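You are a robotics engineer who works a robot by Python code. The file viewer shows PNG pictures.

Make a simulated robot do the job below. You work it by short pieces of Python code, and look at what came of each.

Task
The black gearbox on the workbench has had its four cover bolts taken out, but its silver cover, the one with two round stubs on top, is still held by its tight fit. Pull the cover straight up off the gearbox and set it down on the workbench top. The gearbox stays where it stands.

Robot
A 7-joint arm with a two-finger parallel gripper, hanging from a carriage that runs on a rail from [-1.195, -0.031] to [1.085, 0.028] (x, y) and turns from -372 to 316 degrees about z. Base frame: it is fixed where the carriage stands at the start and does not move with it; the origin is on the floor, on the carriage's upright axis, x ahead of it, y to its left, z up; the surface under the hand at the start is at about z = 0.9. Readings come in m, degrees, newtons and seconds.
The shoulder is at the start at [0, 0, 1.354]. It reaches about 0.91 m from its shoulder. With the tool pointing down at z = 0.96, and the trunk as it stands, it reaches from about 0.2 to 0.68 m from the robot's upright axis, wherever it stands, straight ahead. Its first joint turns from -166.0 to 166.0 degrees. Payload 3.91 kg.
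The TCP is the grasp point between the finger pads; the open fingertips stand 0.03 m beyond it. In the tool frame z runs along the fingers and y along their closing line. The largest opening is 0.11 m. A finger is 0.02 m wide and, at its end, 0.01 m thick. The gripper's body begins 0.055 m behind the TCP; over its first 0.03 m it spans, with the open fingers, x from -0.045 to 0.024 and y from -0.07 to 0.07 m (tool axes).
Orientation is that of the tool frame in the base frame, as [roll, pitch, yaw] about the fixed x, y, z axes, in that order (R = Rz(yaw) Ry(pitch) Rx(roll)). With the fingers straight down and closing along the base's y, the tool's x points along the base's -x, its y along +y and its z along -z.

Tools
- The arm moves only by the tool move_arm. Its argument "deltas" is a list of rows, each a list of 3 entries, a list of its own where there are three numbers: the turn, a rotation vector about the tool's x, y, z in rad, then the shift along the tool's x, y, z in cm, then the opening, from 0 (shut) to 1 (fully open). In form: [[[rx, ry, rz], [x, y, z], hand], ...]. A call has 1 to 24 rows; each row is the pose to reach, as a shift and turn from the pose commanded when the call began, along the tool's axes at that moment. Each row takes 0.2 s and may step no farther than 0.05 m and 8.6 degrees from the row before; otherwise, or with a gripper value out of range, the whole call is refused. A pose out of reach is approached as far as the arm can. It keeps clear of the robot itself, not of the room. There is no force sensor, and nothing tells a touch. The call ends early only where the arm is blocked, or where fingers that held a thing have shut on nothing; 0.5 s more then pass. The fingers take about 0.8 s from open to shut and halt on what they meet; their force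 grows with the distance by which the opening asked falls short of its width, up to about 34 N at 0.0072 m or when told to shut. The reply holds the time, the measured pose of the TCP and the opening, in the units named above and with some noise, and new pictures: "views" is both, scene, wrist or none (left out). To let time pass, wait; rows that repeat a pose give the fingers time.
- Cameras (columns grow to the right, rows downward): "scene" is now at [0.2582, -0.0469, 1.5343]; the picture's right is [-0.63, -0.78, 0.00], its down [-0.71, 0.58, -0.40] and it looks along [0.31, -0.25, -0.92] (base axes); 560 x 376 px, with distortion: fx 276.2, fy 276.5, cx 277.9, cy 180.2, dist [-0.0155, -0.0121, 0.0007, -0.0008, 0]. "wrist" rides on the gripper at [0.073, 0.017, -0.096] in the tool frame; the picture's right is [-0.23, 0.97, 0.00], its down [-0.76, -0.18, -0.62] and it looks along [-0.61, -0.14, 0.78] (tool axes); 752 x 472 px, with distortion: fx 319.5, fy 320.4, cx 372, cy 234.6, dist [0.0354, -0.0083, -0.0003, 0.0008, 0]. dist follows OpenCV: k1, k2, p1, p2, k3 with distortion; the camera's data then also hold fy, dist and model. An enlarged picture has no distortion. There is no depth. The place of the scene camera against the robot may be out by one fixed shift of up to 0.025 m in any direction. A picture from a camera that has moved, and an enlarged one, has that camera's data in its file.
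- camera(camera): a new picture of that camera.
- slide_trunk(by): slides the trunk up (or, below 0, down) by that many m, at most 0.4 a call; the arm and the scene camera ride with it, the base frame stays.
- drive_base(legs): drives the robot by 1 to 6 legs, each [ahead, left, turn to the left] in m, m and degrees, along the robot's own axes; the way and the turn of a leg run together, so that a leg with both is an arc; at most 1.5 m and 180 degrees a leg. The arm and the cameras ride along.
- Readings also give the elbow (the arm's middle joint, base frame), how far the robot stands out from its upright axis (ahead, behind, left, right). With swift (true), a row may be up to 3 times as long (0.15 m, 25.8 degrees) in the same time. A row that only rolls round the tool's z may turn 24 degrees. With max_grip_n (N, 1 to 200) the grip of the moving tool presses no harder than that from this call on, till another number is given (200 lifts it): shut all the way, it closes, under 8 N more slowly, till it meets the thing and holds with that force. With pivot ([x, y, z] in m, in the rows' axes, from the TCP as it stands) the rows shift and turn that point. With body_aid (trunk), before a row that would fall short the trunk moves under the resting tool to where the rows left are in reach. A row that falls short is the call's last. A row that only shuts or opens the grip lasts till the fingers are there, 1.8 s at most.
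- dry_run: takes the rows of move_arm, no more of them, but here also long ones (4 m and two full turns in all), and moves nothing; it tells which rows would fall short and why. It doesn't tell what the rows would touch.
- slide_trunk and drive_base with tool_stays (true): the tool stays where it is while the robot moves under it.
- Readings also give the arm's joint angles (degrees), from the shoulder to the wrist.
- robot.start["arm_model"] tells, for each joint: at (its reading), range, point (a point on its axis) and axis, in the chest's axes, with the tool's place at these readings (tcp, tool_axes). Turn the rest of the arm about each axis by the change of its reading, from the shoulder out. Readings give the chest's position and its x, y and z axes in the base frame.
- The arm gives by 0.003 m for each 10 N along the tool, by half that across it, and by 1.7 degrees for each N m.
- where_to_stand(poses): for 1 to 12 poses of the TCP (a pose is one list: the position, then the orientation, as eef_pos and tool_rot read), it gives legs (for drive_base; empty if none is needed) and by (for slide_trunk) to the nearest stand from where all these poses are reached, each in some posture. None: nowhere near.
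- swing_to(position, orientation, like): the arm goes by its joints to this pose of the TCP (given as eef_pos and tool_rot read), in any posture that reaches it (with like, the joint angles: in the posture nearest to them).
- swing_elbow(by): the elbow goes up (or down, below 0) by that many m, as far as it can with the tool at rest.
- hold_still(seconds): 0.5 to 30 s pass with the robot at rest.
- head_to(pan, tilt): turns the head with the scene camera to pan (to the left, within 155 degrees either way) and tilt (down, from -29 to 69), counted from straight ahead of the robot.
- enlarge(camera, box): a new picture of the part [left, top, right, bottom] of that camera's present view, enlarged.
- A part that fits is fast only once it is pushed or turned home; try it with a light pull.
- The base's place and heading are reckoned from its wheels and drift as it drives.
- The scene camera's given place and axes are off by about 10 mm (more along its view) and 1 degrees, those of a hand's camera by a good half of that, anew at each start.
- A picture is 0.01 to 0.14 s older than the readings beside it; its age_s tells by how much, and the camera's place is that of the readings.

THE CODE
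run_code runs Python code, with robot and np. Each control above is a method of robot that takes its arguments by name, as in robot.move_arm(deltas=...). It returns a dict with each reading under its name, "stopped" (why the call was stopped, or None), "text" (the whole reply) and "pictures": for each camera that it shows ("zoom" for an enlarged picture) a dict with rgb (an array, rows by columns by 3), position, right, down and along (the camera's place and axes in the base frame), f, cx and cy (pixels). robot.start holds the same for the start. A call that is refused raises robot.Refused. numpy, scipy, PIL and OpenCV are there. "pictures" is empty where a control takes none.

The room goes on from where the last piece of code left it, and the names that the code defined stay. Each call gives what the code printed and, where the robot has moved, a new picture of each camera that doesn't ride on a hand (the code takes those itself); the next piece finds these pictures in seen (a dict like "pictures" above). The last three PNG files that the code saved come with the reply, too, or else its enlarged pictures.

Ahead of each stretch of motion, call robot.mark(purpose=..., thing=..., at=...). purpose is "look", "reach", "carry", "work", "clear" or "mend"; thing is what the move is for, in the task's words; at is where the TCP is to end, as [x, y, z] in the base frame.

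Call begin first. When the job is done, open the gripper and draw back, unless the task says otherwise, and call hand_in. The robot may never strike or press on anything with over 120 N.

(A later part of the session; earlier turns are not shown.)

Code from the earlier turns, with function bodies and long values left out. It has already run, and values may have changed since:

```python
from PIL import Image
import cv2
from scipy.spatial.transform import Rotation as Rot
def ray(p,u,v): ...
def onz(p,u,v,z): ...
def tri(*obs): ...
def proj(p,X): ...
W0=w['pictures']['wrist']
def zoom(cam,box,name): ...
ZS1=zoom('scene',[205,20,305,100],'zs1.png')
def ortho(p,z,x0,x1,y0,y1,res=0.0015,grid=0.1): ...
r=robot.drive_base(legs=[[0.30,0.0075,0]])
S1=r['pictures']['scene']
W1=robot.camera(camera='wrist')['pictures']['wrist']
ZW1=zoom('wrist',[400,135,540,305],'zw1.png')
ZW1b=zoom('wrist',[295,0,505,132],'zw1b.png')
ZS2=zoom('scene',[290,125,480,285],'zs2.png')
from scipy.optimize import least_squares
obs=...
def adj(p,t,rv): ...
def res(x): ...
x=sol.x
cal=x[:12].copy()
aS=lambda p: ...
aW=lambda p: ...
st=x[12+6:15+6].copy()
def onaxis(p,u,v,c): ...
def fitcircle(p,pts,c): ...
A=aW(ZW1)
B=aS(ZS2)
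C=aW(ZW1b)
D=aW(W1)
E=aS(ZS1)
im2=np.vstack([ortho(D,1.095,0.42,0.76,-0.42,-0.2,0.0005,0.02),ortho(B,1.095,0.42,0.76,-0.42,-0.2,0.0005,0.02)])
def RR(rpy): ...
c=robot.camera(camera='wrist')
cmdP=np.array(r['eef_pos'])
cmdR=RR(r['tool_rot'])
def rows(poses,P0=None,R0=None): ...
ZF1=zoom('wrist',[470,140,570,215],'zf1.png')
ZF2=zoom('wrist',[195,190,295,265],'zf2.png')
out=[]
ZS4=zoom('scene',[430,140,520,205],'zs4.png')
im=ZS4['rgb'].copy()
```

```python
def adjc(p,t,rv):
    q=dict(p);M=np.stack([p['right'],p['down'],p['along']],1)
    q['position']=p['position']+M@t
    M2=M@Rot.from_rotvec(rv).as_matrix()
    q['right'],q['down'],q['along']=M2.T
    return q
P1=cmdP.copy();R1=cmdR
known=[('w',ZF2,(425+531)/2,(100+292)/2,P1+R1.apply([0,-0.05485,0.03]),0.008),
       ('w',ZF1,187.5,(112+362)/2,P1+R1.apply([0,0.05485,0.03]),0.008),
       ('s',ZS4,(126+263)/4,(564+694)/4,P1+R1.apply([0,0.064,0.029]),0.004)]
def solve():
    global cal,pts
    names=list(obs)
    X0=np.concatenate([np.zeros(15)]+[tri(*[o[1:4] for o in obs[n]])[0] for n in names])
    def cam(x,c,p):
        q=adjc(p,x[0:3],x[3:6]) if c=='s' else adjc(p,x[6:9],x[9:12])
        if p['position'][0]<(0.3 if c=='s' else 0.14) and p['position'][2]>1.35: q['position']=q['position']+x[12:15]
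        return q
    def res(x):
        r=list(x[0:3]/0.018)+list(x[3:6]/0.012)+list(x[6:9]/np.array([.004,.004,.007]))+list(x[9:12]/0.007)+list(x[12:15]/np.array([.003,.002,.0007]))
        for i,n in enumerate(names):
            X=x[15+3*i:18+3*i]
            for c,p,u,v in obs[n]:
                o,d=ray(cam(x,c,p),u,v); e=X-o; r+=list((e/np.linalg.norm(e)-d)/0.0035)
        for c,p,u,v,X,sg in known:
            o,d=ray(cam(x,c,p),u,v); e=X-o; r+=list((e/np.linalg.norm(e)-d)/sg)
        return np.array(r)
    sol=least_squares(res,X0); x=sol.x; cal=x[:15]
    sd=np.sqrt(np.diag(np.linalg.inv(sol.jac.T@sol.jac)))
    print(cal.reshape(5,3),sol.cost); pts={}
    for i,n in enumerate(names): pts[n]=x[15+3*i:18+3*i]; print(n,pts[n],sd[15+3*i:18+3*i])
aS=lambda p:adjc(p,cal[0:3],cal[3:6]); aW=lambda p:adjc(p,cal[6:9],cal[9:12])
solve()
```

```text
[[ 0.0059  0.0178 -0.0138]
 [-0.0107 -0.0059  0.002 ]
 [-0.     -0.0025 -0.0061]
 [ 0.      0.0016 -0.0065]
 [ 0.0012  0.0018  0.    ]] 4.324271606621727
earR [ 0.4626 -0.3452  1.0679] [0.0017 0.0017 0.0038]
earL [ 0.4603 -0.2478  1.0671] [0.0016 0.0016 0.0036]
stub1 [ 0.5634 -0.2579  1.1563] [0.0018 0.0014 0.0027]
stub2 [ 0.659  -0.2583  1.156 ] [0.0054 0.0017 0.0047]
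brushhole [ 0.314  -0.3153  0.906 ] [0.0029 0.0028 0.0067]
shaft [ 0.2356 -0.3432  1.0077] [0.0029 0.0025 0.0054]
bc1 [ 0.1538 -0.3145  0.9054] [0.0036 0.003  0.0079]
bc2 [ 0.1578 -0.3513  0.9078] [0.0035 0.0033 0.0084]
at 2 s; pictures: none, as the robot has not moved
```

```python
from scipy.spatial.transform import Slerp
from scipy.special import comb
cmdH=1.0
def ease(t): return 0.5-0.5*np.cos(np.pi*t)
def path(ctrl,R1,h1,n,e=ease):
    C=np.array([cmdP]+[np.array(c,float) for c in ctrl]); m=len(C)-1
    tt=np.linspace(0,1,400); B=sum(comb(m,i)*((1-tt)**(m-i)*tt**i)[:,None]*C[i] for i in range(m+1))
    L=np.r_[0,np.cumsum(np.linalg.norm(np.diff(B,axis=0),axis=1))]+tt*1e-9; L/=L[-1]
    sl=Slerp([0,1],Rot.concatenate([cmdR,R1])); out=[]
    for k in range(1,n+1):
        s_=float(np.clip(e(k/n),0,1)); out.append((np.array([np.interp(s_,L,B[:,j]) for j in range(3)]),sl(s_),cmdH+(h1-cmdH)*s_))
    return out
def go(poses,**kw):
    global cmdP,cmdR,cmdH
    r=robot.move_arm(deltas=rows(poses),**kw)
    cmdP,cmdR,cmdH=np.array(poses[-1][0],float),poses[-1][1],poses[-1][2]
    print(r['text']); print('stopped',r['stopped'],'cmd',cmdP,'err',np.array(r['eef_pos'])-cmdP)
    return r
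Rg=RR([180,0,198])
robot.mark(purpose='reach',thing='silver cover',at=[0.5634,-0.2579,1.142])
r=go(path([[0.555,-0.266,1.25],[0.5634,-0.2579,1.2]],Rg,0.7,7),views='wrist')
W2=r['pictures']['wrist']; Image.fromarray(W2['rgb']).save('w2.png')
P2=np.array(r['eef_pos']);R2=RR(r['tool_rot']);op2=r['opening']
print(proj(aW(W2),pts['stub1']),proj(aW(W2),pts['stub2']))
ZW2=zoom('wrist',[275,135,485,267],'zw2.png')
```

```text
time: 4.2
eef_pos: [0.5641, -0.2579, 1.1998]
tool_rot: [179.8, 0.1, -161.9]
opening: 0.0757
joint angles: [-16.2, 90.5, 81.2, 127.2, -95.8, -96.8, -129.2]
elbow: [0.6531, 0.0717, 1.3611]
joints allow a turn about the tool's z of: [300.0, -40.0]
trunk travel left (down, up): [-0.276, 0.304]
robot x, y, heading: [0.3005, 0.005, 0.3]
stands out: [0.419, 0.094, 0.134, 0.328]
chest position: [0.3016, 0.0078, 1.3517]
chest axes: [[1.0, 0.0038, 0.0], [-0.0038, 1.0, -0.0001], [0.0, 0.0001, 1.0]]
head pan, tilt: [-38.9, 66.5]
stopped None cmd [ 0.5634 -0.2579  1.2   ] err [ 0.0007  0.     -0.0002]
[371.2643 181.9056] [358.027  304.2501]
zw2.png (472, 752, 3)
at 4 s; pictures: scene, w2.png, zw2.png
```

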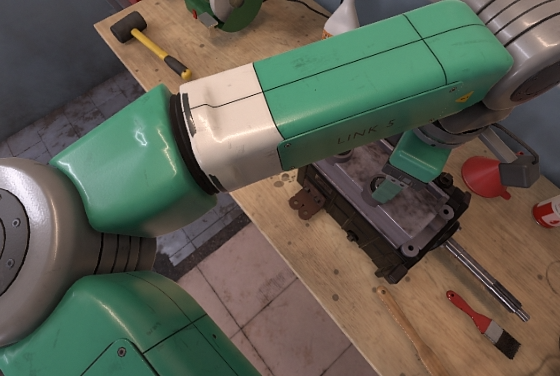

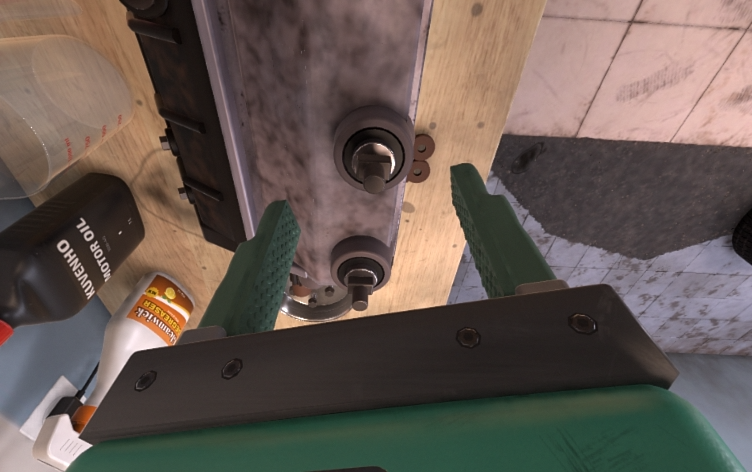

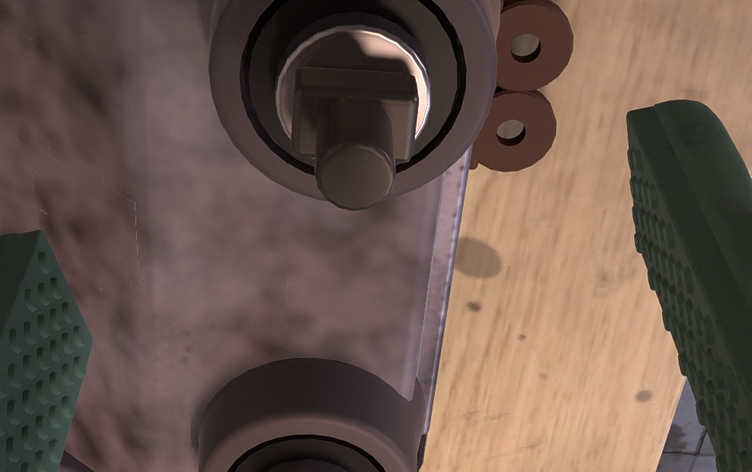

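```python
obs['stub1'].append(('w',ZW2,355,176)); obs['stub2'].append(('w',W2,359.5,305))
known+= [('w',ZW2,(42+93)/2,(230+343)/2,P2+R2.apply([0,-op2/2,0.03]),0.008),('w',ZW2,(626+636)/2,(111+243)/2,P2+R2.apply([0,op2/2,0.03]),0.008)]
solve()
ZW2b=zoom('wrist',[300,95,450,200],'zw2b.png')
ZS5=zoom('scene',[355,160,430,212],'zs5.png')
st=pts['stub1']; A=aW(ZW1)
print('boss top',fitcircle(A,[(277,138),(335,195),(300,183),(370,55),(428,145)],st))
print('boss bottom',fitcircle(A,[(264,115),(360,27),(300,48),(400,38)],st))
print('top corner nearL',tri((aS(ZS2),677/2,526/2),(aW(ZW1b),636,200)))
def drawboss(p,st,name,sc=1):
    im=p['rgb'].copy()
    for dz,rad,col in((0,0.0056,(0,255,0)),(-0.031,0.0181,(255,255,0)),(-0.046,0.0249,(0,255,255))):
        for a in np.linspace(0,2*np.pi,48):
            u,v=proj(p,st+[rad*np.cos(a),rad*np.sin(a),dz]); cv2.circle(im,(int(round(u)),int(round(v))),1,col,-1)
    for sy in(-1,1):
        for xx in(-0.009,0.009):
            for yy in (0,0.009):
                u,v=proj(p,np.array(r['eef_pos'])+RR(r['tool_rot']).apply([xx,sy*(yy+r['opening']/2),0.03])); cv2.circle(im,(int(u),int(v)),3,(255,0,0),1)
    Image.fromarray(im).save(name)
drawboss(aW(ZW2b),st,'zw2b.png'); drawboss(aS(ZS5),st,'zs5.png')
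```

```text
[[ 0.0042  0.0175 -0.0158]
 [-0.0129 -0.0057  0.0013]
 [-0.0002 -0.0033 -0.0071]
 [-0.0011  0.005  -0.0044]
 [ 0.0006  0.0016 -0.    ]] 6.138366298972275
earR [ 0.462  -0.3441  1.068 ] [0.0015 0.0015 0.0037]
earL [ 0.4597 -0.2466  1.0675] [0.0014 0.0014 0.0034]
stub1 [ 0.5636 -0.2563  1.1562] [0.0016 0.0008 0.0025]
stub2 [ 0.6601 -0.2569  1.1553] [0.0052 0.0011 0.0044]
brushhole [ 0.313  -0.3136  0.9066] [0.0026 0.0025 0.0065]
shaft [ 0.2345 -0.3419  1.0082] [0.0026 0.0023 0.0053]
bc1 [ 0.1527 -0.3129  0.9066] [0.0033 0.0027 0.0078]
bc2 [ 0.1567 -0.3496  0.9091] [0.0032 0.0029 0.0082]
zw2b.png (472, 752, 3)
zs5.png (375, 560, 3)
boss top (array([ 1.1243,  0.0231, -0.0001]), np.float64(0.00014848189666755857))
boss bottom (array([1.1094, 0.0248, 0.0001]), np.float64(8.446620319632267e-05))
top corner nearL (array([ 0.4765, -0.2419,  1.1085]), [0.0015, 0.0015])
at 4 s; pictures: zw2b.png, zs5.png
```

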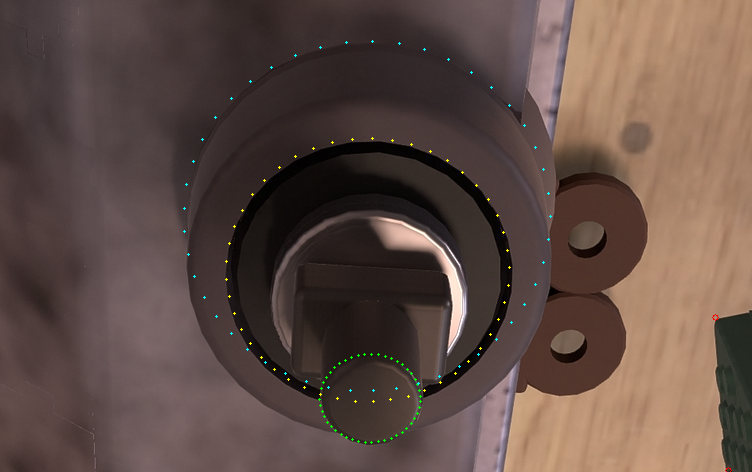

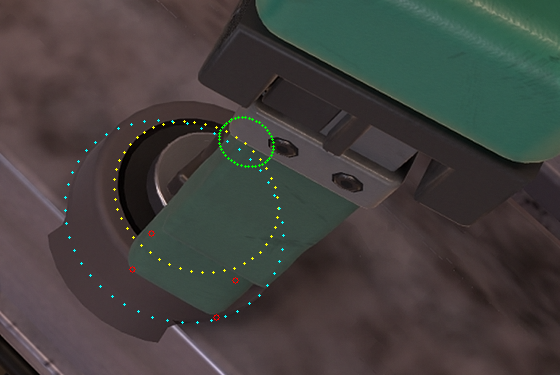

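```python
G=np.array([0.5637,-0.2563,1.141])
robot.mark(purpose='reach',thing='silver cover',at=G.tolist())
r=go(path([G],Rg,0.62,5),views='wrist')
W3=r['pictures']['wrist']; Image.fromarray(W3['rgb']).save('w3.png')
P3=np.array(r['eef_pos']);R3=RR(r['tool_rot']);op3=r['opening']
ZW3=zoom('wrist',[255,110,505,290],'zw3.png'); drawboss(aW(ZW3),st,'zw3.png')
ZS6=zoom('scene',[350,165,425,217],'zs6.png'); drawboss(aS(ZS6),st,'zs6.png')
```

```text
time: 5.6
eef_pos: [0.5639, -0.2567, 1.1422]
tool_rot: [179.7, 0.0, -161.9]
opening: 0.069
joint angles: [-17.0, 85.8, 88.7, 128.1, -87.6, -93.8, -128.9]
elbow: [0.6526, 0.079, 1.3259]
joints allow a turn about the tool's z of: [300.0, -40.0]
trunk travel left (down, up): [-0.276, 0.304]
robot x, y, heading: [0.3005, 0.005, 0.3]
stands out: [0.418, 0.094, 0.134, 0.327]
chest position: [0.3015, 0.0078, 1.3517]
chest axes: [[1.0, 0.0038, 0.0], [-0.0038, 1.0, 0.0], [0.0, 0.0, 1.0]]
head pan, tilt: [-38.9, 66.5]
stopped None cmd [ 0.5637 -0.2563  1.141 ] err [ 0.0002 -0.0004  0.0012]
zw3.png (472, 752, 3)
zs6.png (375, 560, 3)
at 6 s; pictures: scene, w3.png, zw3.png, zs6.png
```

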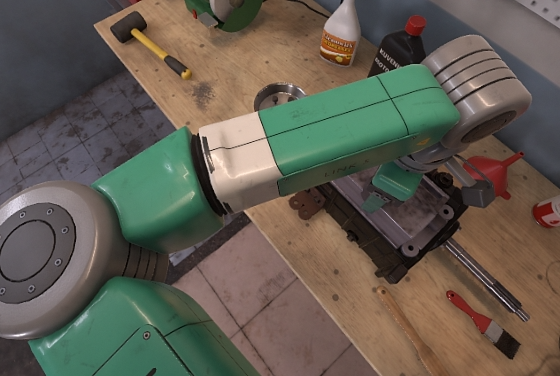

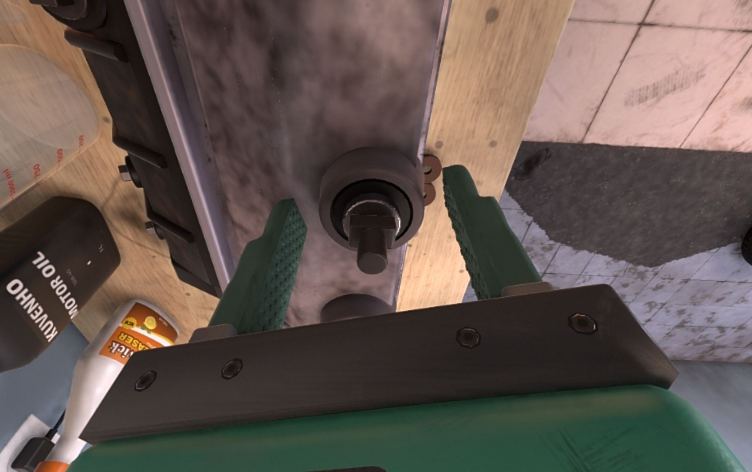

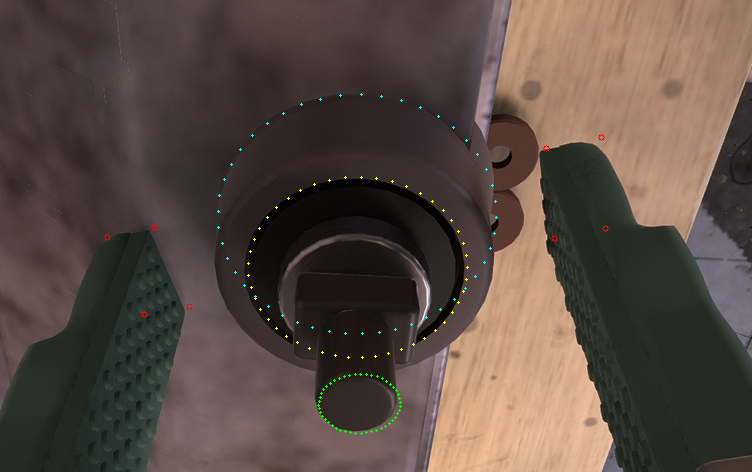

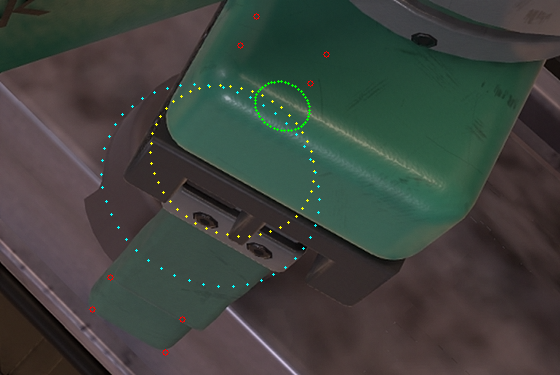

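```python
r=go([(G,Rg,0.0)],views='wrist')
W4=r['pictures']['wrist']; Image.fromarray(W4['rgb']).save('w4.png')
P4=np.array(r['eef_pos']);R4=RR(r['tool_rot'])
ZW4=zoom('wrist',[255,110,505,290],'zw4.png')
S4=robot.camera(camera='scene')['pictures']['scene']
ZS7=zoom('scene',[280,140,500,290],'zs7.png')
```

```text
time: 6.6
eef_pos: [0.565, -0.2567, 1.1413]
tool_rot: [179.6, 0.1, -162.0]
opening: 0.0495
joint angles: [-16.9, 85.9, 88.7, 128.0, -87.8, -94.0, -128.8]
elbow: [0.6509, 0.0764, 1.3272]
joints allow a turn about the tool's z of: [300.0, -40.0]
trunk travel left (down, up): [-0.276, 0.304]
robot x, y, heading: [0.3005, 0.005, 0.3]
stands out: [0.418, 0.094, 0.134, 0.327]
chest position: [0.3015, 0.0082, 1.3517]
chest axes: [[1.0, 0.0038, -0.0001], [-0.0038, 1.0, 0.0004], [0.0001, -0.0004, 1.0]]
head pan, tilt: [-38.9, 66.6]
stopped None cmd [ 0.5637 -0.2563  1.141 ] err [ 0.0013 -0.0004  0.0003]
zw4.png (472, 752, 3)
zs7.png (375, 560, 3)
at 7 s; pictures: scene, w4.png, zw4.png, zs7.png
```

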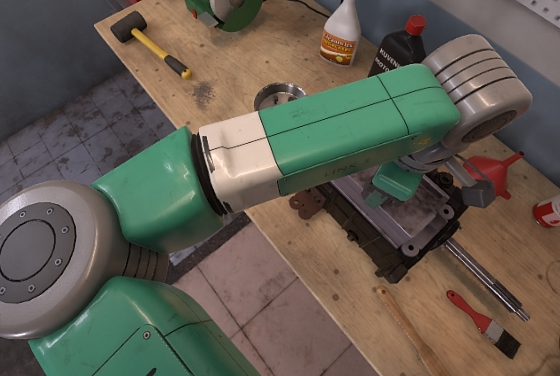

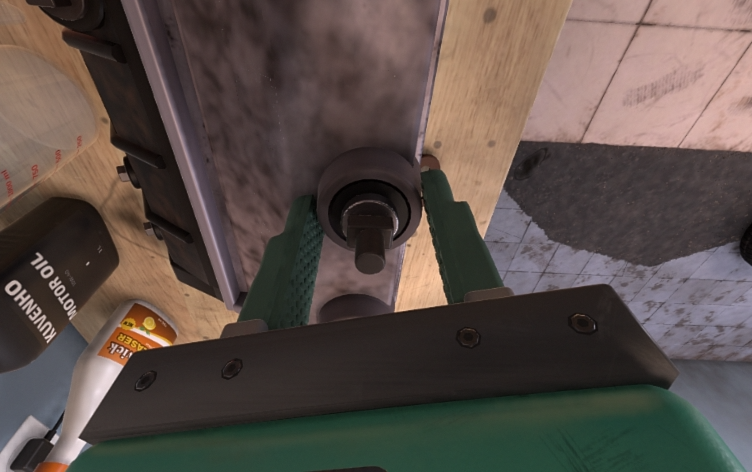

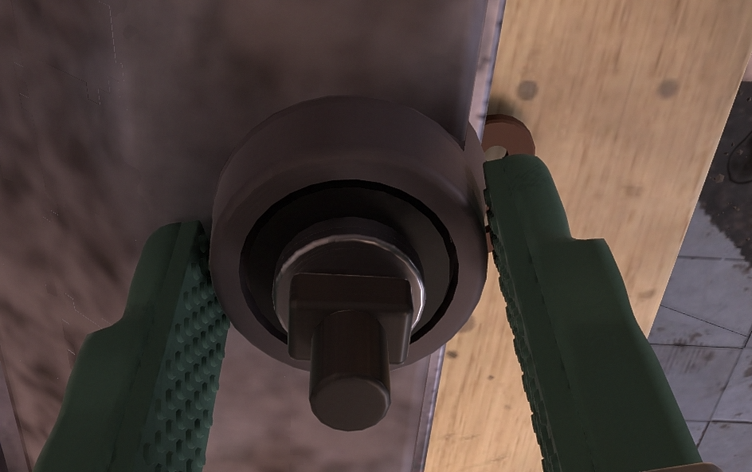

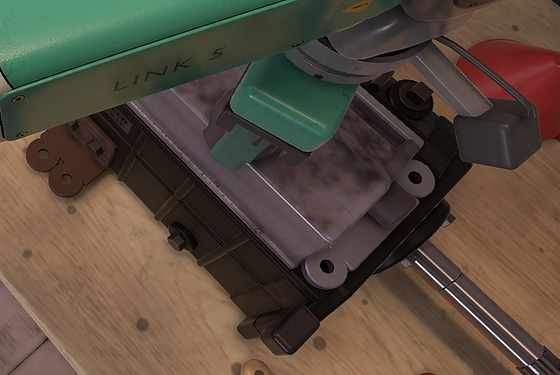

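```python
T=G+[0,0,0.03]
robot.mark(purpose='work',thing='silver cover',at=T.tolist())
r=go(path([T],Rg,0.0,9,e=lambda t:t**1.2),views='wrist')
W5=r['pictures']['wrist']; Image.fromarray(W5['rgb']).save('w5.png')
ZW5=zoom('wrist',[255,110,505,290],'zw5.png')
ZS8=zoom('scene',[280,140,500,290],'zs8.png')
```

```text
time: 8.7
eef_pos: [0.5638, -0.2561, 1.1622]
tool_rot: [-180.0, 0.1, -162.1]
opening: 0.0243
joint angles: [-17.1, 87.3, 86.4, 128.6, -90.0, -94.5, -129.0]
elbow: [0.6527, 0.0758, 1.3395]
joints allow a turn about the tool's z of: [300.0, -40.0]
trunk travel left (down, up): [-0.276, 0.304]
robot x, y, heading: [0.3005, 0.005, 0.3]
stands out: [0.417, 0.094, 0.137, 0.325]
chest position: [0.303, 0.0071, 1.3524]
chest axes: [[1.0, 0.0038, 0.0], [-0.0038, 1.0, 0.0], [0.0, 0.0, 1.0]]
head pan, tilt: [-38.9, 66.6]
stopped in row 8: the held thing left the tool; the commanded pose is now the measured one
stopped stopped in row 8: the held thing left the tool; the commanded pose is now the measured one cmd [ 0.5637 -0.2563  1.171 ] err [ 0.0001  0.0002 -0.0088]
zw5.png (472, 752, 3)
zs8.png (375, 560, 3)
at 9 s; pictures: scene, w5.png, zw5.png, zs8.png
```

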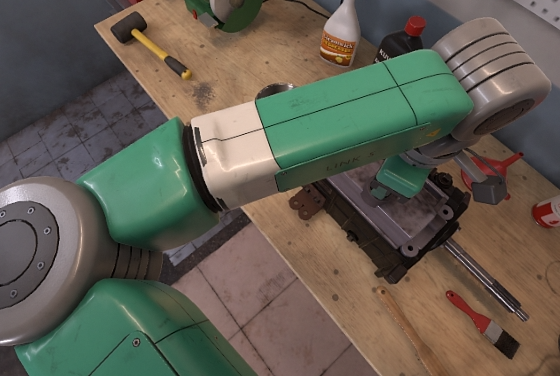

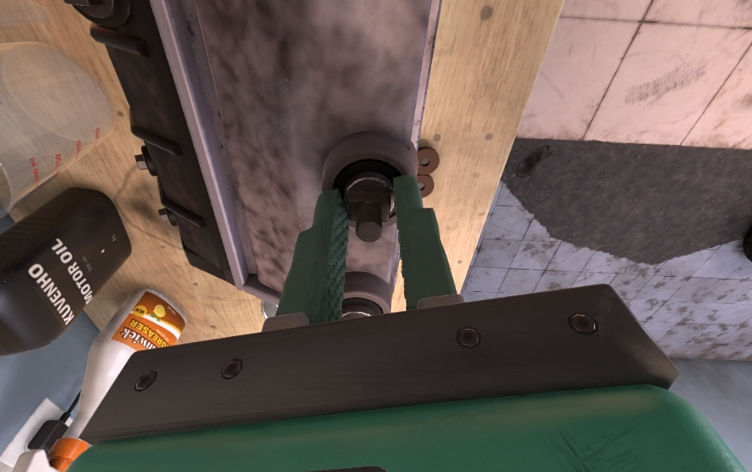

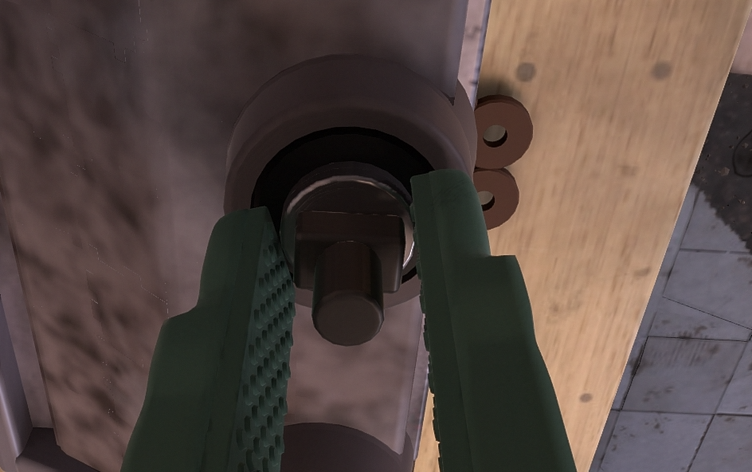

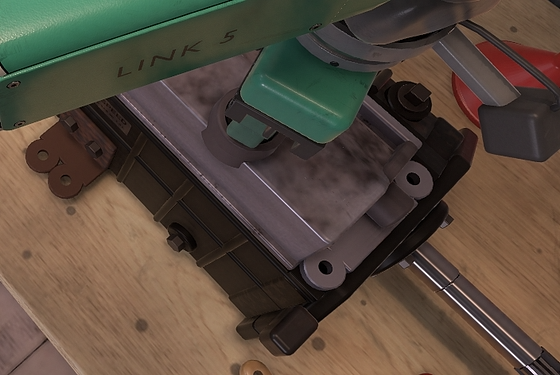

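```python
camT=np.array([0.073,0.017,-0.096])
M4=np.stack([W4['right'],W4['down'],W4['along']],1)
def avgcam(n=12):
    ps=[robot.camera(camera='wrist')['pictures']['wrist'] for _ in range(n)]
    pos=np.array([p['position'] for p in ps]); al=np.array([p['along'] for p in ps])
    return pos.mean(0),pos.std(0),al.mean(0),al.std(0)
print(avgcam())
for Wk,Pk,Rk in((W1,P1,R1),(W2,P2,R2),(W3,P3,R3),(W4,P4,R4),(W5,np.array(r['eef_pos']),RR(r['tool_rot']))): print(Rk.inv().apply(Wk['position']-Pk))
print('stub now',onaxis(aW(ZW5),347,320,st),'before',onaxis(aW(ZW4),349,403,st))
a=zoom('wrist',[310,150,430,230],'a.png')
b=zoom('scene',[350,165,410,215],'b.png')
c_=zoom('wrist',[120,0,330,320],'c.png')
for n in 'abc':
    im=np.array(Image.open(n+'.png')).astype(float)/255; Image.fromarray((np.clip(im*1.5,0,1)**0.7*255).astype('u1')).save(n+'.png')
```

```text
(array([ 0.488 , -0.2619,  1.2573]), array([0., 0., 0.]), array([ 0.6234,  0.0511, -0.7802]), array([0., 0., 0.]))
[ 0.0738  0.0174 -0.0953]
[ 0.0725  0.017  -0.0952]
[ 0.072   0.0165 -0.0941]
[ 0.0722  0.0181 -0.0968]
[ 0.0737  0.0178 -0.0952]
stub now [ 0.5637 -0.2566  1.1561] before [ 0.5636 -0.256   1.1582]
a.png (472, 752, 3)
b.png (375, 560, 3)
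c.png (472, 752, 3)
at 9 s; pictures: a.png, b.png, c.png
```

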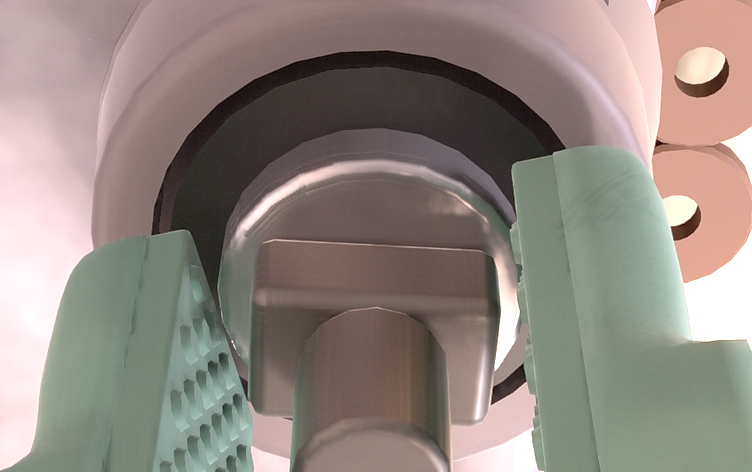

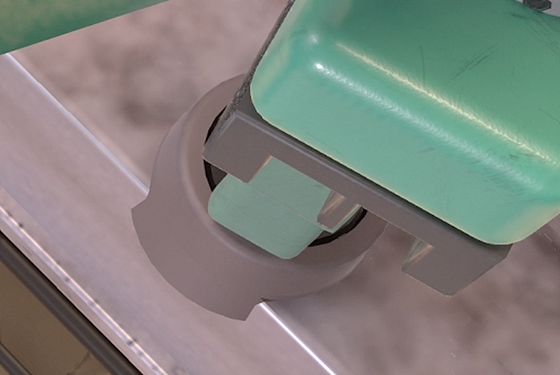

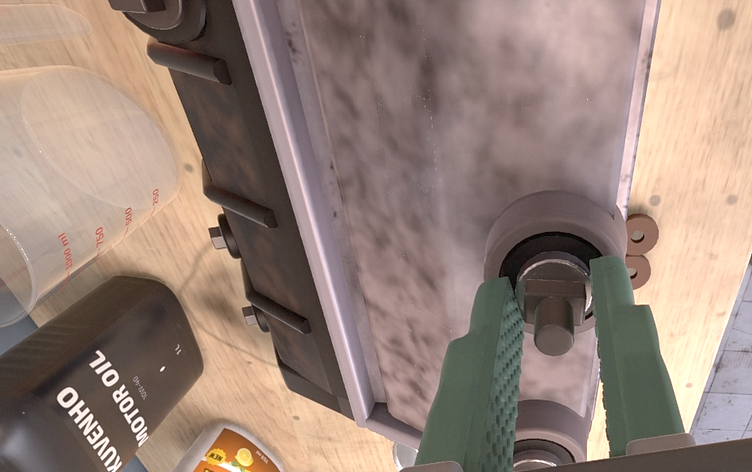

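```python
cmdP=np.array([0.5636,-0.2562,1.1620]); cmdR=RR([180,0.05,-162.05]); cmdH=0.0243/0.11
G2=np.array([0.5637,-0.2563,1.1382])
robot.mark(purpose='mend',thing='silver cover',at=G2.tolist())
p0=cmdP.copy()
r=go([(p0,Rg,0.6),(p0+(G2-p0)*0.15,Rg,0.6),(p0+(G2-p0)*0.5,Rg,0.6),(p0+(G2-p0)*0.85,Rg,0.6),(G2,Rg,0.6)],views='wrist')
ZW6=zoom('wrist',[255,110,505,290],'zw6.png')
r=go([(G2,Rg,0.0)],views='wrist',max_grip_n=200)
ZW7=zoom('wrist',[255,110,505,290],'zw7.png'); W7=r['pictures']['wrist']
```

```text
time: 10.0
eef_pos: [0.5639, -0.2556, 1.1403]
tool_rot: [-179.5, 0.0, -162.2]
opening: 0.0664
joint angles: [-17.5, 85.5, 89.2, 128.8, -86.7, -93.1, -128.7]
elbow: [0.6523, 0.0794, 1.3247]
joints allow a turn about the tool's z of: [300.0, -40.0]
trunk travel left (down, up): [-0.276, 0.304]
robot x, y, heading: [0.3005, 0.005, 0.3]
stands out: [0.417, 0.094, 0.137, 0.325]
chest position: [0.303, 0.007, 1.3525]
chest axes: [[1.0, 0.0038, 0.0001], [-0.0038, 1.0, -0.0002], [-0.0001, 0.0002, 1.0]]
head pan, tilt: [-38.9, 66.5]
stopped None cmd [ 0.5637 -0.2563  1.1382] err [0.0002 0.0007 0.0021]
zw6.png (472, 752, 3)
time: 10.9
eef_pos: [0.5638, -0.2555, 1.1408]
tool_rot: [-179.8, 0.0, -162.2]
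opening: 0.0531
joint angles: [-17.4, 85.5, 89.1, 128.7, -86.9, -93.4, -128.7]
elbow: [0.6501, 0.0792, 1.3274]
joints allow a turn about the tool's z of: [300.0, -40.0]
trunk travel left (down, up): [-0.276, 0.304]
robot x, y, heading: [0.301, 0.0095, 0.3]
stands out: [0.418, 0.094, 0.137, 0.325]
chest position: [0.3032, 0.007, 1.3523]
chest axes: [[1.0, 0.0038, 0.0002], [-0.0038, 1.0, -0.0001], [-0.0002, 0.0001, 1.0]]
head pan, tilt: [-38.9, 66.5]
stopped in row 1: the arm was blocked; the commanded pose is now the measured one
stopped stopped in row 1: the arm was blocked; the commanded pose is now the measured one cmd [ 0.5637 -0.2563  1.1382] err [0.0001 0.0008 0.0026]
zw7.png (472, 752, 3)
at 11 s; pictures: scene, zw6.png, zw7.png
```

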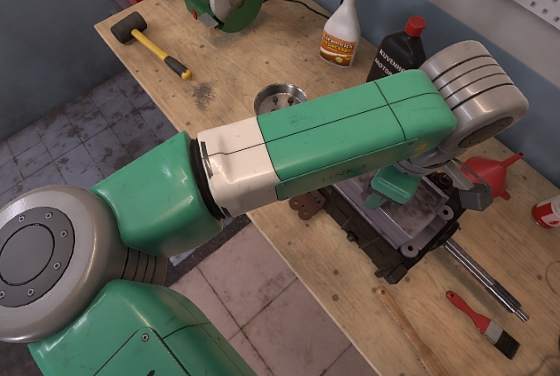

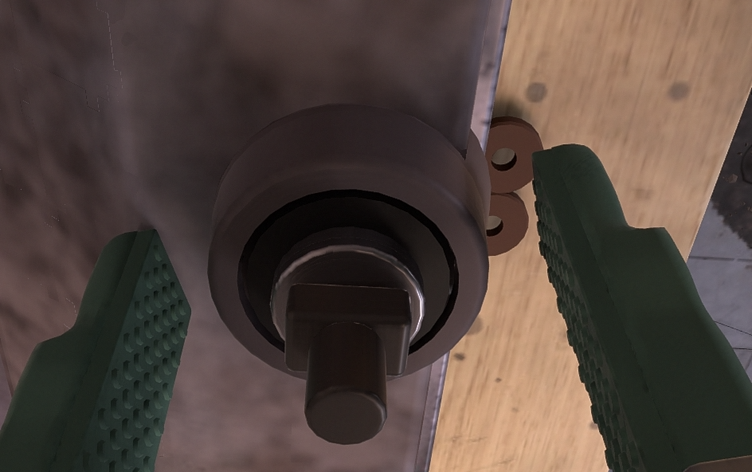

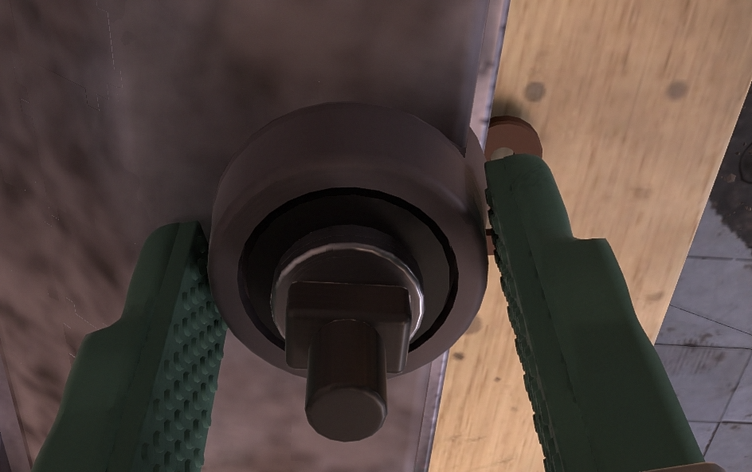

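```python
cmdP=np.array([0.5638,-0.2557,1.1404]); cmdR=RR([180.2,0.0,-162.15]); cmdH=0.0
G3=cmdP.copy(); Rg3=cmdR
robot.mark(purpose='work',thing='silver cover',at=(G3+[0,0,0.016]).tolist())
r=go([(G3,Rg3,0.0),(G3,Rg3,0.0),(G3+[0,0,0.007],Rg3,0.0),(G3+[0,0,0.016],Rg3,0.0)],views='wrist')
W8=r['pictures']['wrist']; Image.fromarray(W8['rgb']).save('w8.png')
ZW8=zoom('wrist',[255,110,505,290],'zw8.png'); print(W8['position'],ZW8['position'],ZW7['position'])
ZS9=zoom('scene',[280,140,500,290],'zs9.png')
```

```text
time: 12.8
eef_pos: [0.5634, -0.2558, 1.1531]
tool_rot: [-179.8, -0.2, -162.4]
opening: 0.0458
joint angles: [-17.3, 86.2, 87.1, 128.6, -88.9, -94.4, -128.5]
elbow: [0.6512, 0.0752, 1.3316]
joints allow a turn about the tool's z of: [300.0, -40.0]
trunk travel left (down, up): [-0.276, 0.304]
robot x, y, heading: [0.301, 0.0095, 0.3]
stands out: [0.417, 0.094, 0.137, 0.325]
chest position: [0.3029, 0.0068, 1.3524]
chest axes: [[1.0, 0.0038, -0.0001], [-0.0038, 1.0, -0.0004], [0.0001, 0.0004, 1.0]]
head pan, tilt: [-38.9, 66.6]
stopped None cmd [ 0.5638 -0.2557  1.1564] err [-0.0004 -0.0001 -0.0033]
zw8.png (472, 752, 3)
[ 0.4895 -0.2619  1.2505] [ 0.4895 -0.2619  1.2505] [ 0.4891 -0.2617  1.2366]
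zs9.png (375, 560, 3)
at 13 s; pictures: scene, w8.png, zw8.png, zs9.png
```

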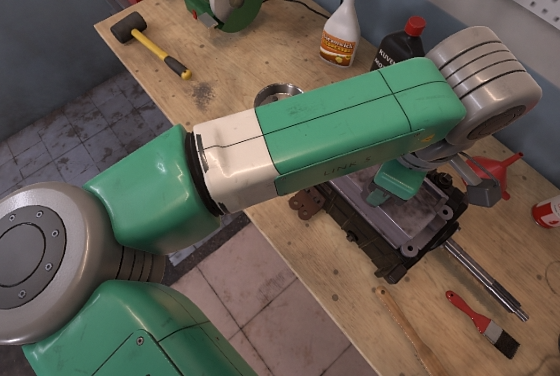

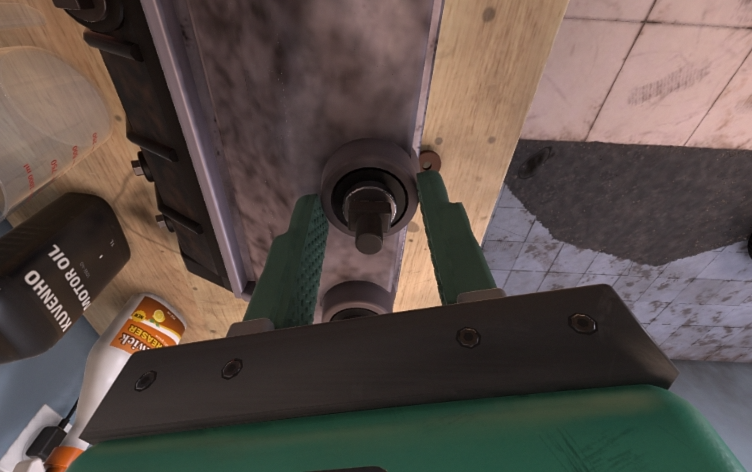

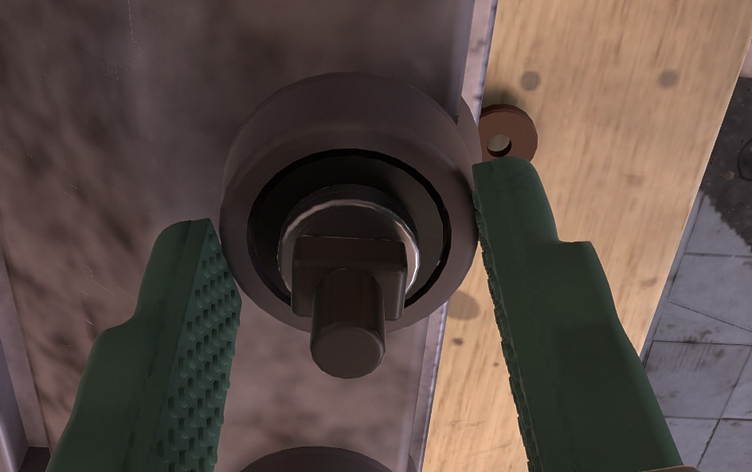

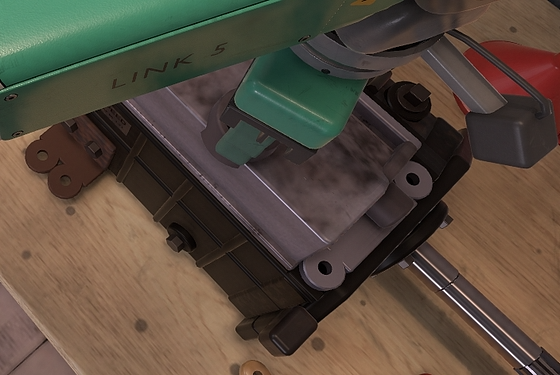

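```python
r=robot.hold_still(seconds=0.7); print(r['text'])
ZW9=zoom('wrist',[255,110,505,290],'zw9.png'); print(ZW9['position'])
def track(pa,pb,box,sr=25):
    a=cv2.cvtColor(pa['rgb'],cv2.COLOR_RGB2GRAY).astype('f4');b=cv2.cvtColor(pb['rgb'],cv2.COLOR_RGB2GRAY).astype('f4')
    l,t,r_,bo=box; L=max(l-sr,0);T_=max(t-sr,0)
    m=cv2.matchTemplate(b[T_:bo+sr,L:r_+sr],a[t:bo,l:r_],cv2.TM_CCOEFF_NORMED); _,mx,_,(i,j)=cv2.minMaxLoc(m)
    f=lambda u,v,w:0.5*(u-w)/(u-2*v+w)
    di=f(*m[j,i-1:i+2]) if 0<i<m.shape[1]-1 else 0; dj=f(*m[j-1:j+2,i]) if 0<j<m.shape[0]-1 else 0
    return round(float(i+di+L-l),2),round(float(j+dj+T_-t),2),round(mx,3)
print(track(ZW8,ZW9,[280,200,420,390]))
for n,p,uv in(('z3',ZW3,(357,402)),('z4',ZW4,(349,403)),('z5',ZW5,(347,320)),('z6',ZW6,(345,417)),('z7',ZW7,(345,413)),('z8',ZW8,(346,350))):
    M=Rg.inv().as_matrix()@np.stack([aW(ZW3)[k] for k in('right','down','along')],1)
    d=M@np.array([(uv[0]-p['cx'])/p['f'],(uv[1]-p['cy'])/p['f'],1]); d=d/-d[0]*0.0795
    print(n,d)
```

```text
time: 13.5
eef_pos: [0.5635, -0.2558, 1.1531]
tool_rot: [-179.9, -0.2, -162.4]
opening: 0.0457
joint angles: [-17.3, 86.2, 87.1, 128.5, -88.9, -94.5, -128.5]
elbow: [0.6512, 0.0752, 1.3316]
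trunk travel left (down, up): [-0.276, 0.304]
robot x, y, heading: [0.3009, 0.0095, 0.3]
stands out: [0.417, 0.094, 0.137, 0.325]
chest position: [0.3029, 0.0068, 1.3523]
chest axes: [[1.0, 0.0038, -0.0001], [-0.0038, 1.0, -0.0003], [0.0001, 0.0003, 1.0]]
head pan, tilt: [-38.9, 66.6]
zw9.png (472, 752, 3)
[ 0.4896 -0.262   1.2506]
(0.13, -0.3, 0.993)
z3 [-0.0795 -0.0172  0.0849]
z4 [-0.0795 -0.0184  0.085 ]
z5 [-0.0795 -0.0187  0.1038]
z6 [-0.0795 -0.0189  0.0824]
z7 [-0.0795 -0.0189  0.0831]
z8 [-0.0795 -0.0188  0.0965]
at 14 s; pictures: scene, zw9.png
```

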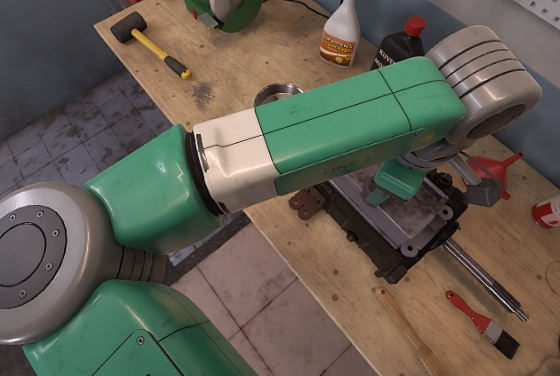

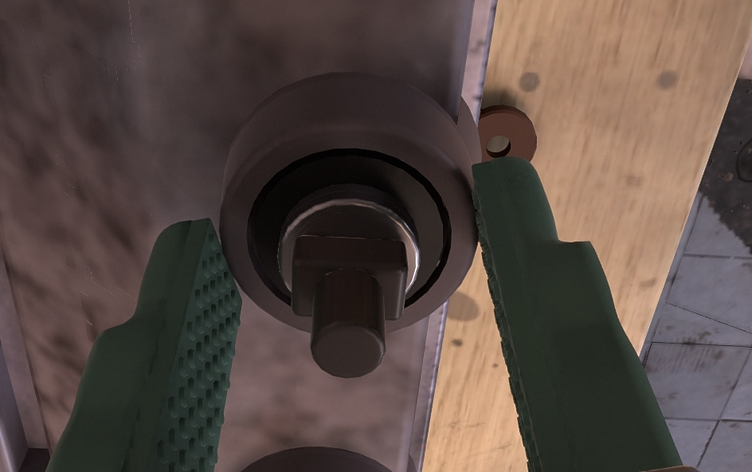

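```python
G4=np.array([0.5638,-0.2562,1.1568])
robot.mark(purpose='mend',thing='silver cover',at=G4.tolist())
r=go([(cmdP,Rg3,0.49),(G4,Rg3,0.49)],views='wrist')
ZW10=zoom('wrist',[255,110,505,290],'zw10.png'); print(track(ZW9,ZW10,[300,290,400,390],40),ZW10['position'])
r=go([(G4,Rg3,0.0)],views='wrist')
ZW11=zoom('wrist',[255,110,505,290],'zw11.png'); print(track(ZW9,ZW11,[305,290,390,385],40),ZW11['position'])
```

```text
time: 14.5
eef_pos: [0.5631, -0.2569, 1.1564]
tool_rot: [179.7, 0.3, -162.5]
opening: 0.0535
joint angles: [-16.9, 86.5, 86.9, 128.4, -89.1, -94.9, -128.8]
elbow: [0.6523, 0.0734, 1.3344]
joints allow a turn about the tool's z of: [300.0, -40.0]
trunk travel left (down, up): [-0.276, 0.304]
robot x, y, heading: [0.3009, 0.0095, 0.3]
stands out: [0.417, 0.094, 0.135, 0.326]
chest position: [0.3029, 0.007, 1.3524]
chest axes: [[1.0, 0.0038, 0.0], [-0.0038, 1.0, -0.0001], [0.0, 0.0001, 1.0]]
head pan, tilt: [-38.9, 66.6]
stopped None cmd [ 0.5638 -0.2562  1.1568] err [-0.0007 -0.0007 -0.0004]
zw10.png (472, 752, 3)
(1.76, -7.91, 0.987) [ 0.488  -0.2625  1.2512]
time: 15.3
eef_pos: [0.5647, -0.2582, 1.1572]
tool_rot: [179.8, 0.2, -162.5]
opening: 0.0244
joint angles: [-17.0, 86.6, 86.7, 128.4, -89.3, -94.9, -128.7]
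elbow: [0.6499, 0.0786, 1.3361]
joints allow a turn about the tool's z of: [300.0, -40.0]
trunk travel left (down, up): [-0.276, 0.304]
robot x, y, heading: [0.3009, 0.0095, 0.3]
stands out: [0.417, 0.094, 0.136, 0.326]
chest position: [0.303, 0.0071, 1.3524]
chest axes: [[1.0, 0.0038, 0.0001], [-0.0038, 1.0, 0.0], [-0.0001, 0.0, 1.0]]
head pan, tilt: [-38.9, 66.6]
stopped None cmd [ 0.5638 -0.2562  1.1568] err [ 0.0009 -0.002   0.0004]
zw11.png (472, 752, 3)
(0.58, -13.89, 0.982) [ 0.4889 -0.2631  1.2529]
at 15 s; pictures: scene, zw10.png, zw11.png
```

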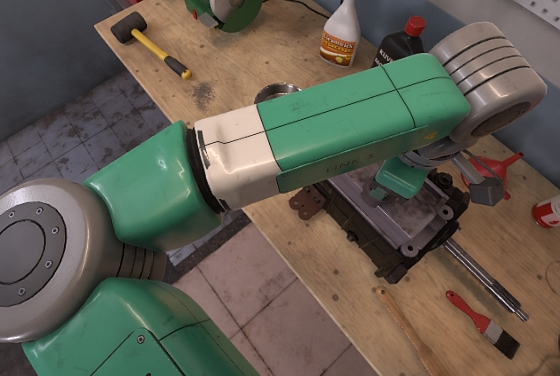

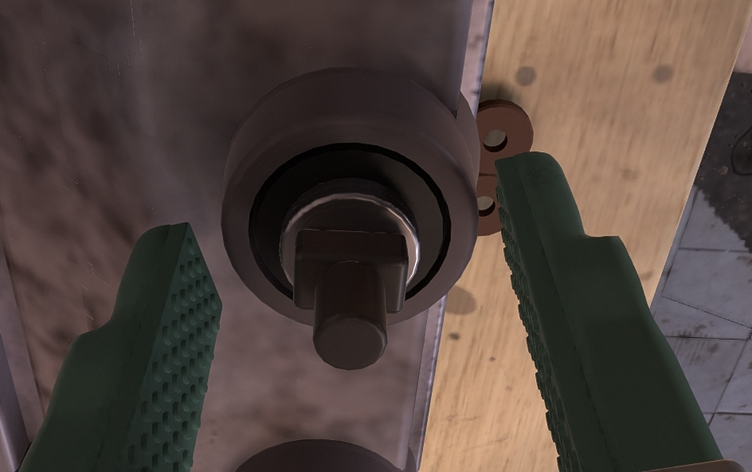

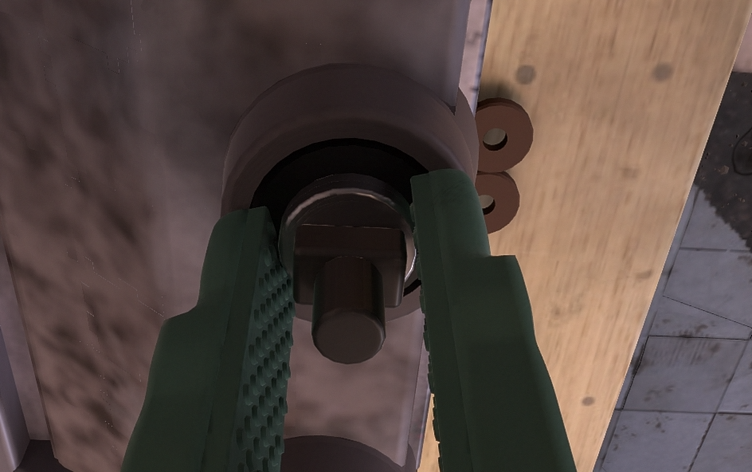

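```python
robot.mark(purpose='work',thing='silver cover',at=(G4+[0,0,0.03]).tolist())
r=go([(G4+[0,0,0.0035],Rg3,0.0),(G4+[0,0,0.007],Rg3,0.0)],views='wrist')
ZW12=zoom('wrist',[255,110,505,290],'zw12.png'); print('stub',track(ZW11,ZW12,[305,290,390,375],40),'bench',track(ZW11,ZW12,[490,50,700,160],40),ZW12['position'])
ZS10=zoom('scene',[280,140,500,290],'zs10.png')
for n,b in dict(earL=[305,248,345,288],earR=[395,160,432,198],foot=[25,135,90,200],block=[240,300,325,360]).items(): print(n,track(ZS9,ZS10,b,14))
```

```text
time: 16.0
eef_pos: [0.5647, -0.2582, 1.1572]
tool_rot: [180.0, 0.2, -162.5]
opening: 0.0244
joint angles: [-16.9, 86.6, 86.6, 128.4, -89.3, -95.0, -128.7]
elbow: [0.6529, 0.075, 1.3337]
joints allow a turn about the tool's z of: [300.0, -40.0]
trunk travel left (down, up): [-0.276, 0.304]
robot x, y, heading: [0.301, 0.0095, 0.3]
stands out: [0.417, 0.094, 0.136, 0.326]
chest position: [0.3027, 0.0073, 1.3519]
chest axes: [[1.0, 0.0038, -0.0003], [-0.0038, 1.0, 0.0002], [0.0003, -0.0002, 1.0]]
head pan, tilt: [-38.9, 66.6]
stopped None cmd [ 0.5638 -0.2562  1.1638] err [ 0.0009 -0.002  -0.0066]
zw12.png (472, 752, 3)
stub (0.01, -0.01, 0.999) bench (-0.15, -0.61, 0.997) [ 0.4888 -0.2632  1.2529]
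zs10.png (375, 560, 3)
earL (0.79, -0.88, 0.983)
earR (0.87, -1.0, 0.987)
foot (0.39, -0.81, 0.986)
block (0.78, -0.89, 0.993)
at 16 s; pictures: scene, zw12.png, zs10.png
```

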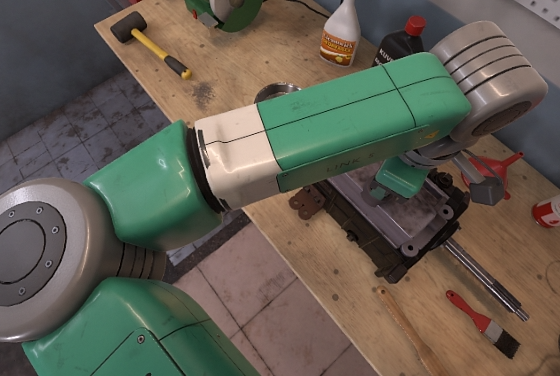

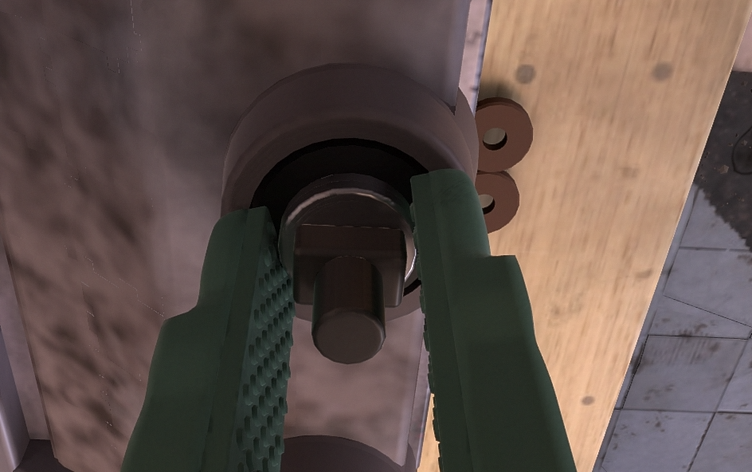

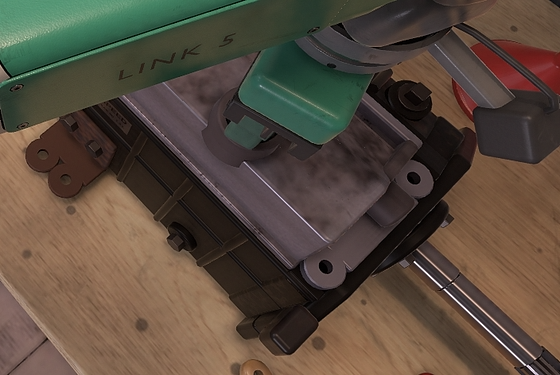

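```python
for dz in (0.0105,0.014,0.0175,0.021):
    r=go([(G4+[0,0,dz],Rg3,0.0)])
    ZW13=zoom('wrist',[255,110,505,290],'zw13.png'); t=track(ZW11,ZW13,[305,290,390,375],40)
    print(dz,'stub',t,'bench',track(ZW11,ZW13,[490,50,700,160],40))
    if r['stopped'] or np.hypot(t[0],t[1])>2 or r['eef_pos'][2]>1.159: break
ZS11=zoom('scene',[280,140,500,290],'zs11.png')
for n,b in dict(earL=[305,248,345,288],earR=[395,160,432,198],foot=[25,135,90,200],block=[240,300,325,360]).items(): print(n,track(ZS10,ZS11,b,14))
W13=robot.camera(camera='wrist')['pictures']['wrist']; Image.fromarray(W13['rgb']).save('w13.png')
```

```text
time: 16.5
eef_pos: [0.563, -0.2553, 1.16]
tool_rot: [179.9, 0.3, -162.6]
opening: 0.0247
joint angles: [-16.9, 86.8, 86.2, 128.4, -89.7, -95.2, -128.6]
elbow: [0.6492, 0.0765, 1.3385]
joints allow a turn about the tool's z of: [300.0, -40.0]
trunk travel left (down, up): [-0.276, 0.304]
robot x, y, heading: [0.301, 0.0095, 0.3]
stands out: [0.417, 0.094, 0.136, 0.326]
chest position: [0.3027, 0.0072, 1.3523]
chest axes: [[1.0, 0.0038, -0.0002], [-0.0038, 1.0, 0.0001], [0.0002, -0.0001, 1.0]]
head pan, tilt: [-38.9, 66.5]
stopped None cmd [ 0.5638 -0.2562  1.1673] err [-0.0008  0.0009 -0.0073]
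zw13.png (472, 752, 3)
0.0105 stub (0.27, -11.47, 0.983) bench (-0.75, -3.76, 0.997)
zs11.png (375, 560, 3)
earL (-0.32, 0.21, 0.974)
earR (-0.48, 0.35, 0.95)
foot (-0.05, 0.13, 0.996)
block (-0.24, 0.05, 0.994)
at 17 s; pictures: scene, zw13.png, zs11.png, w13.png
```

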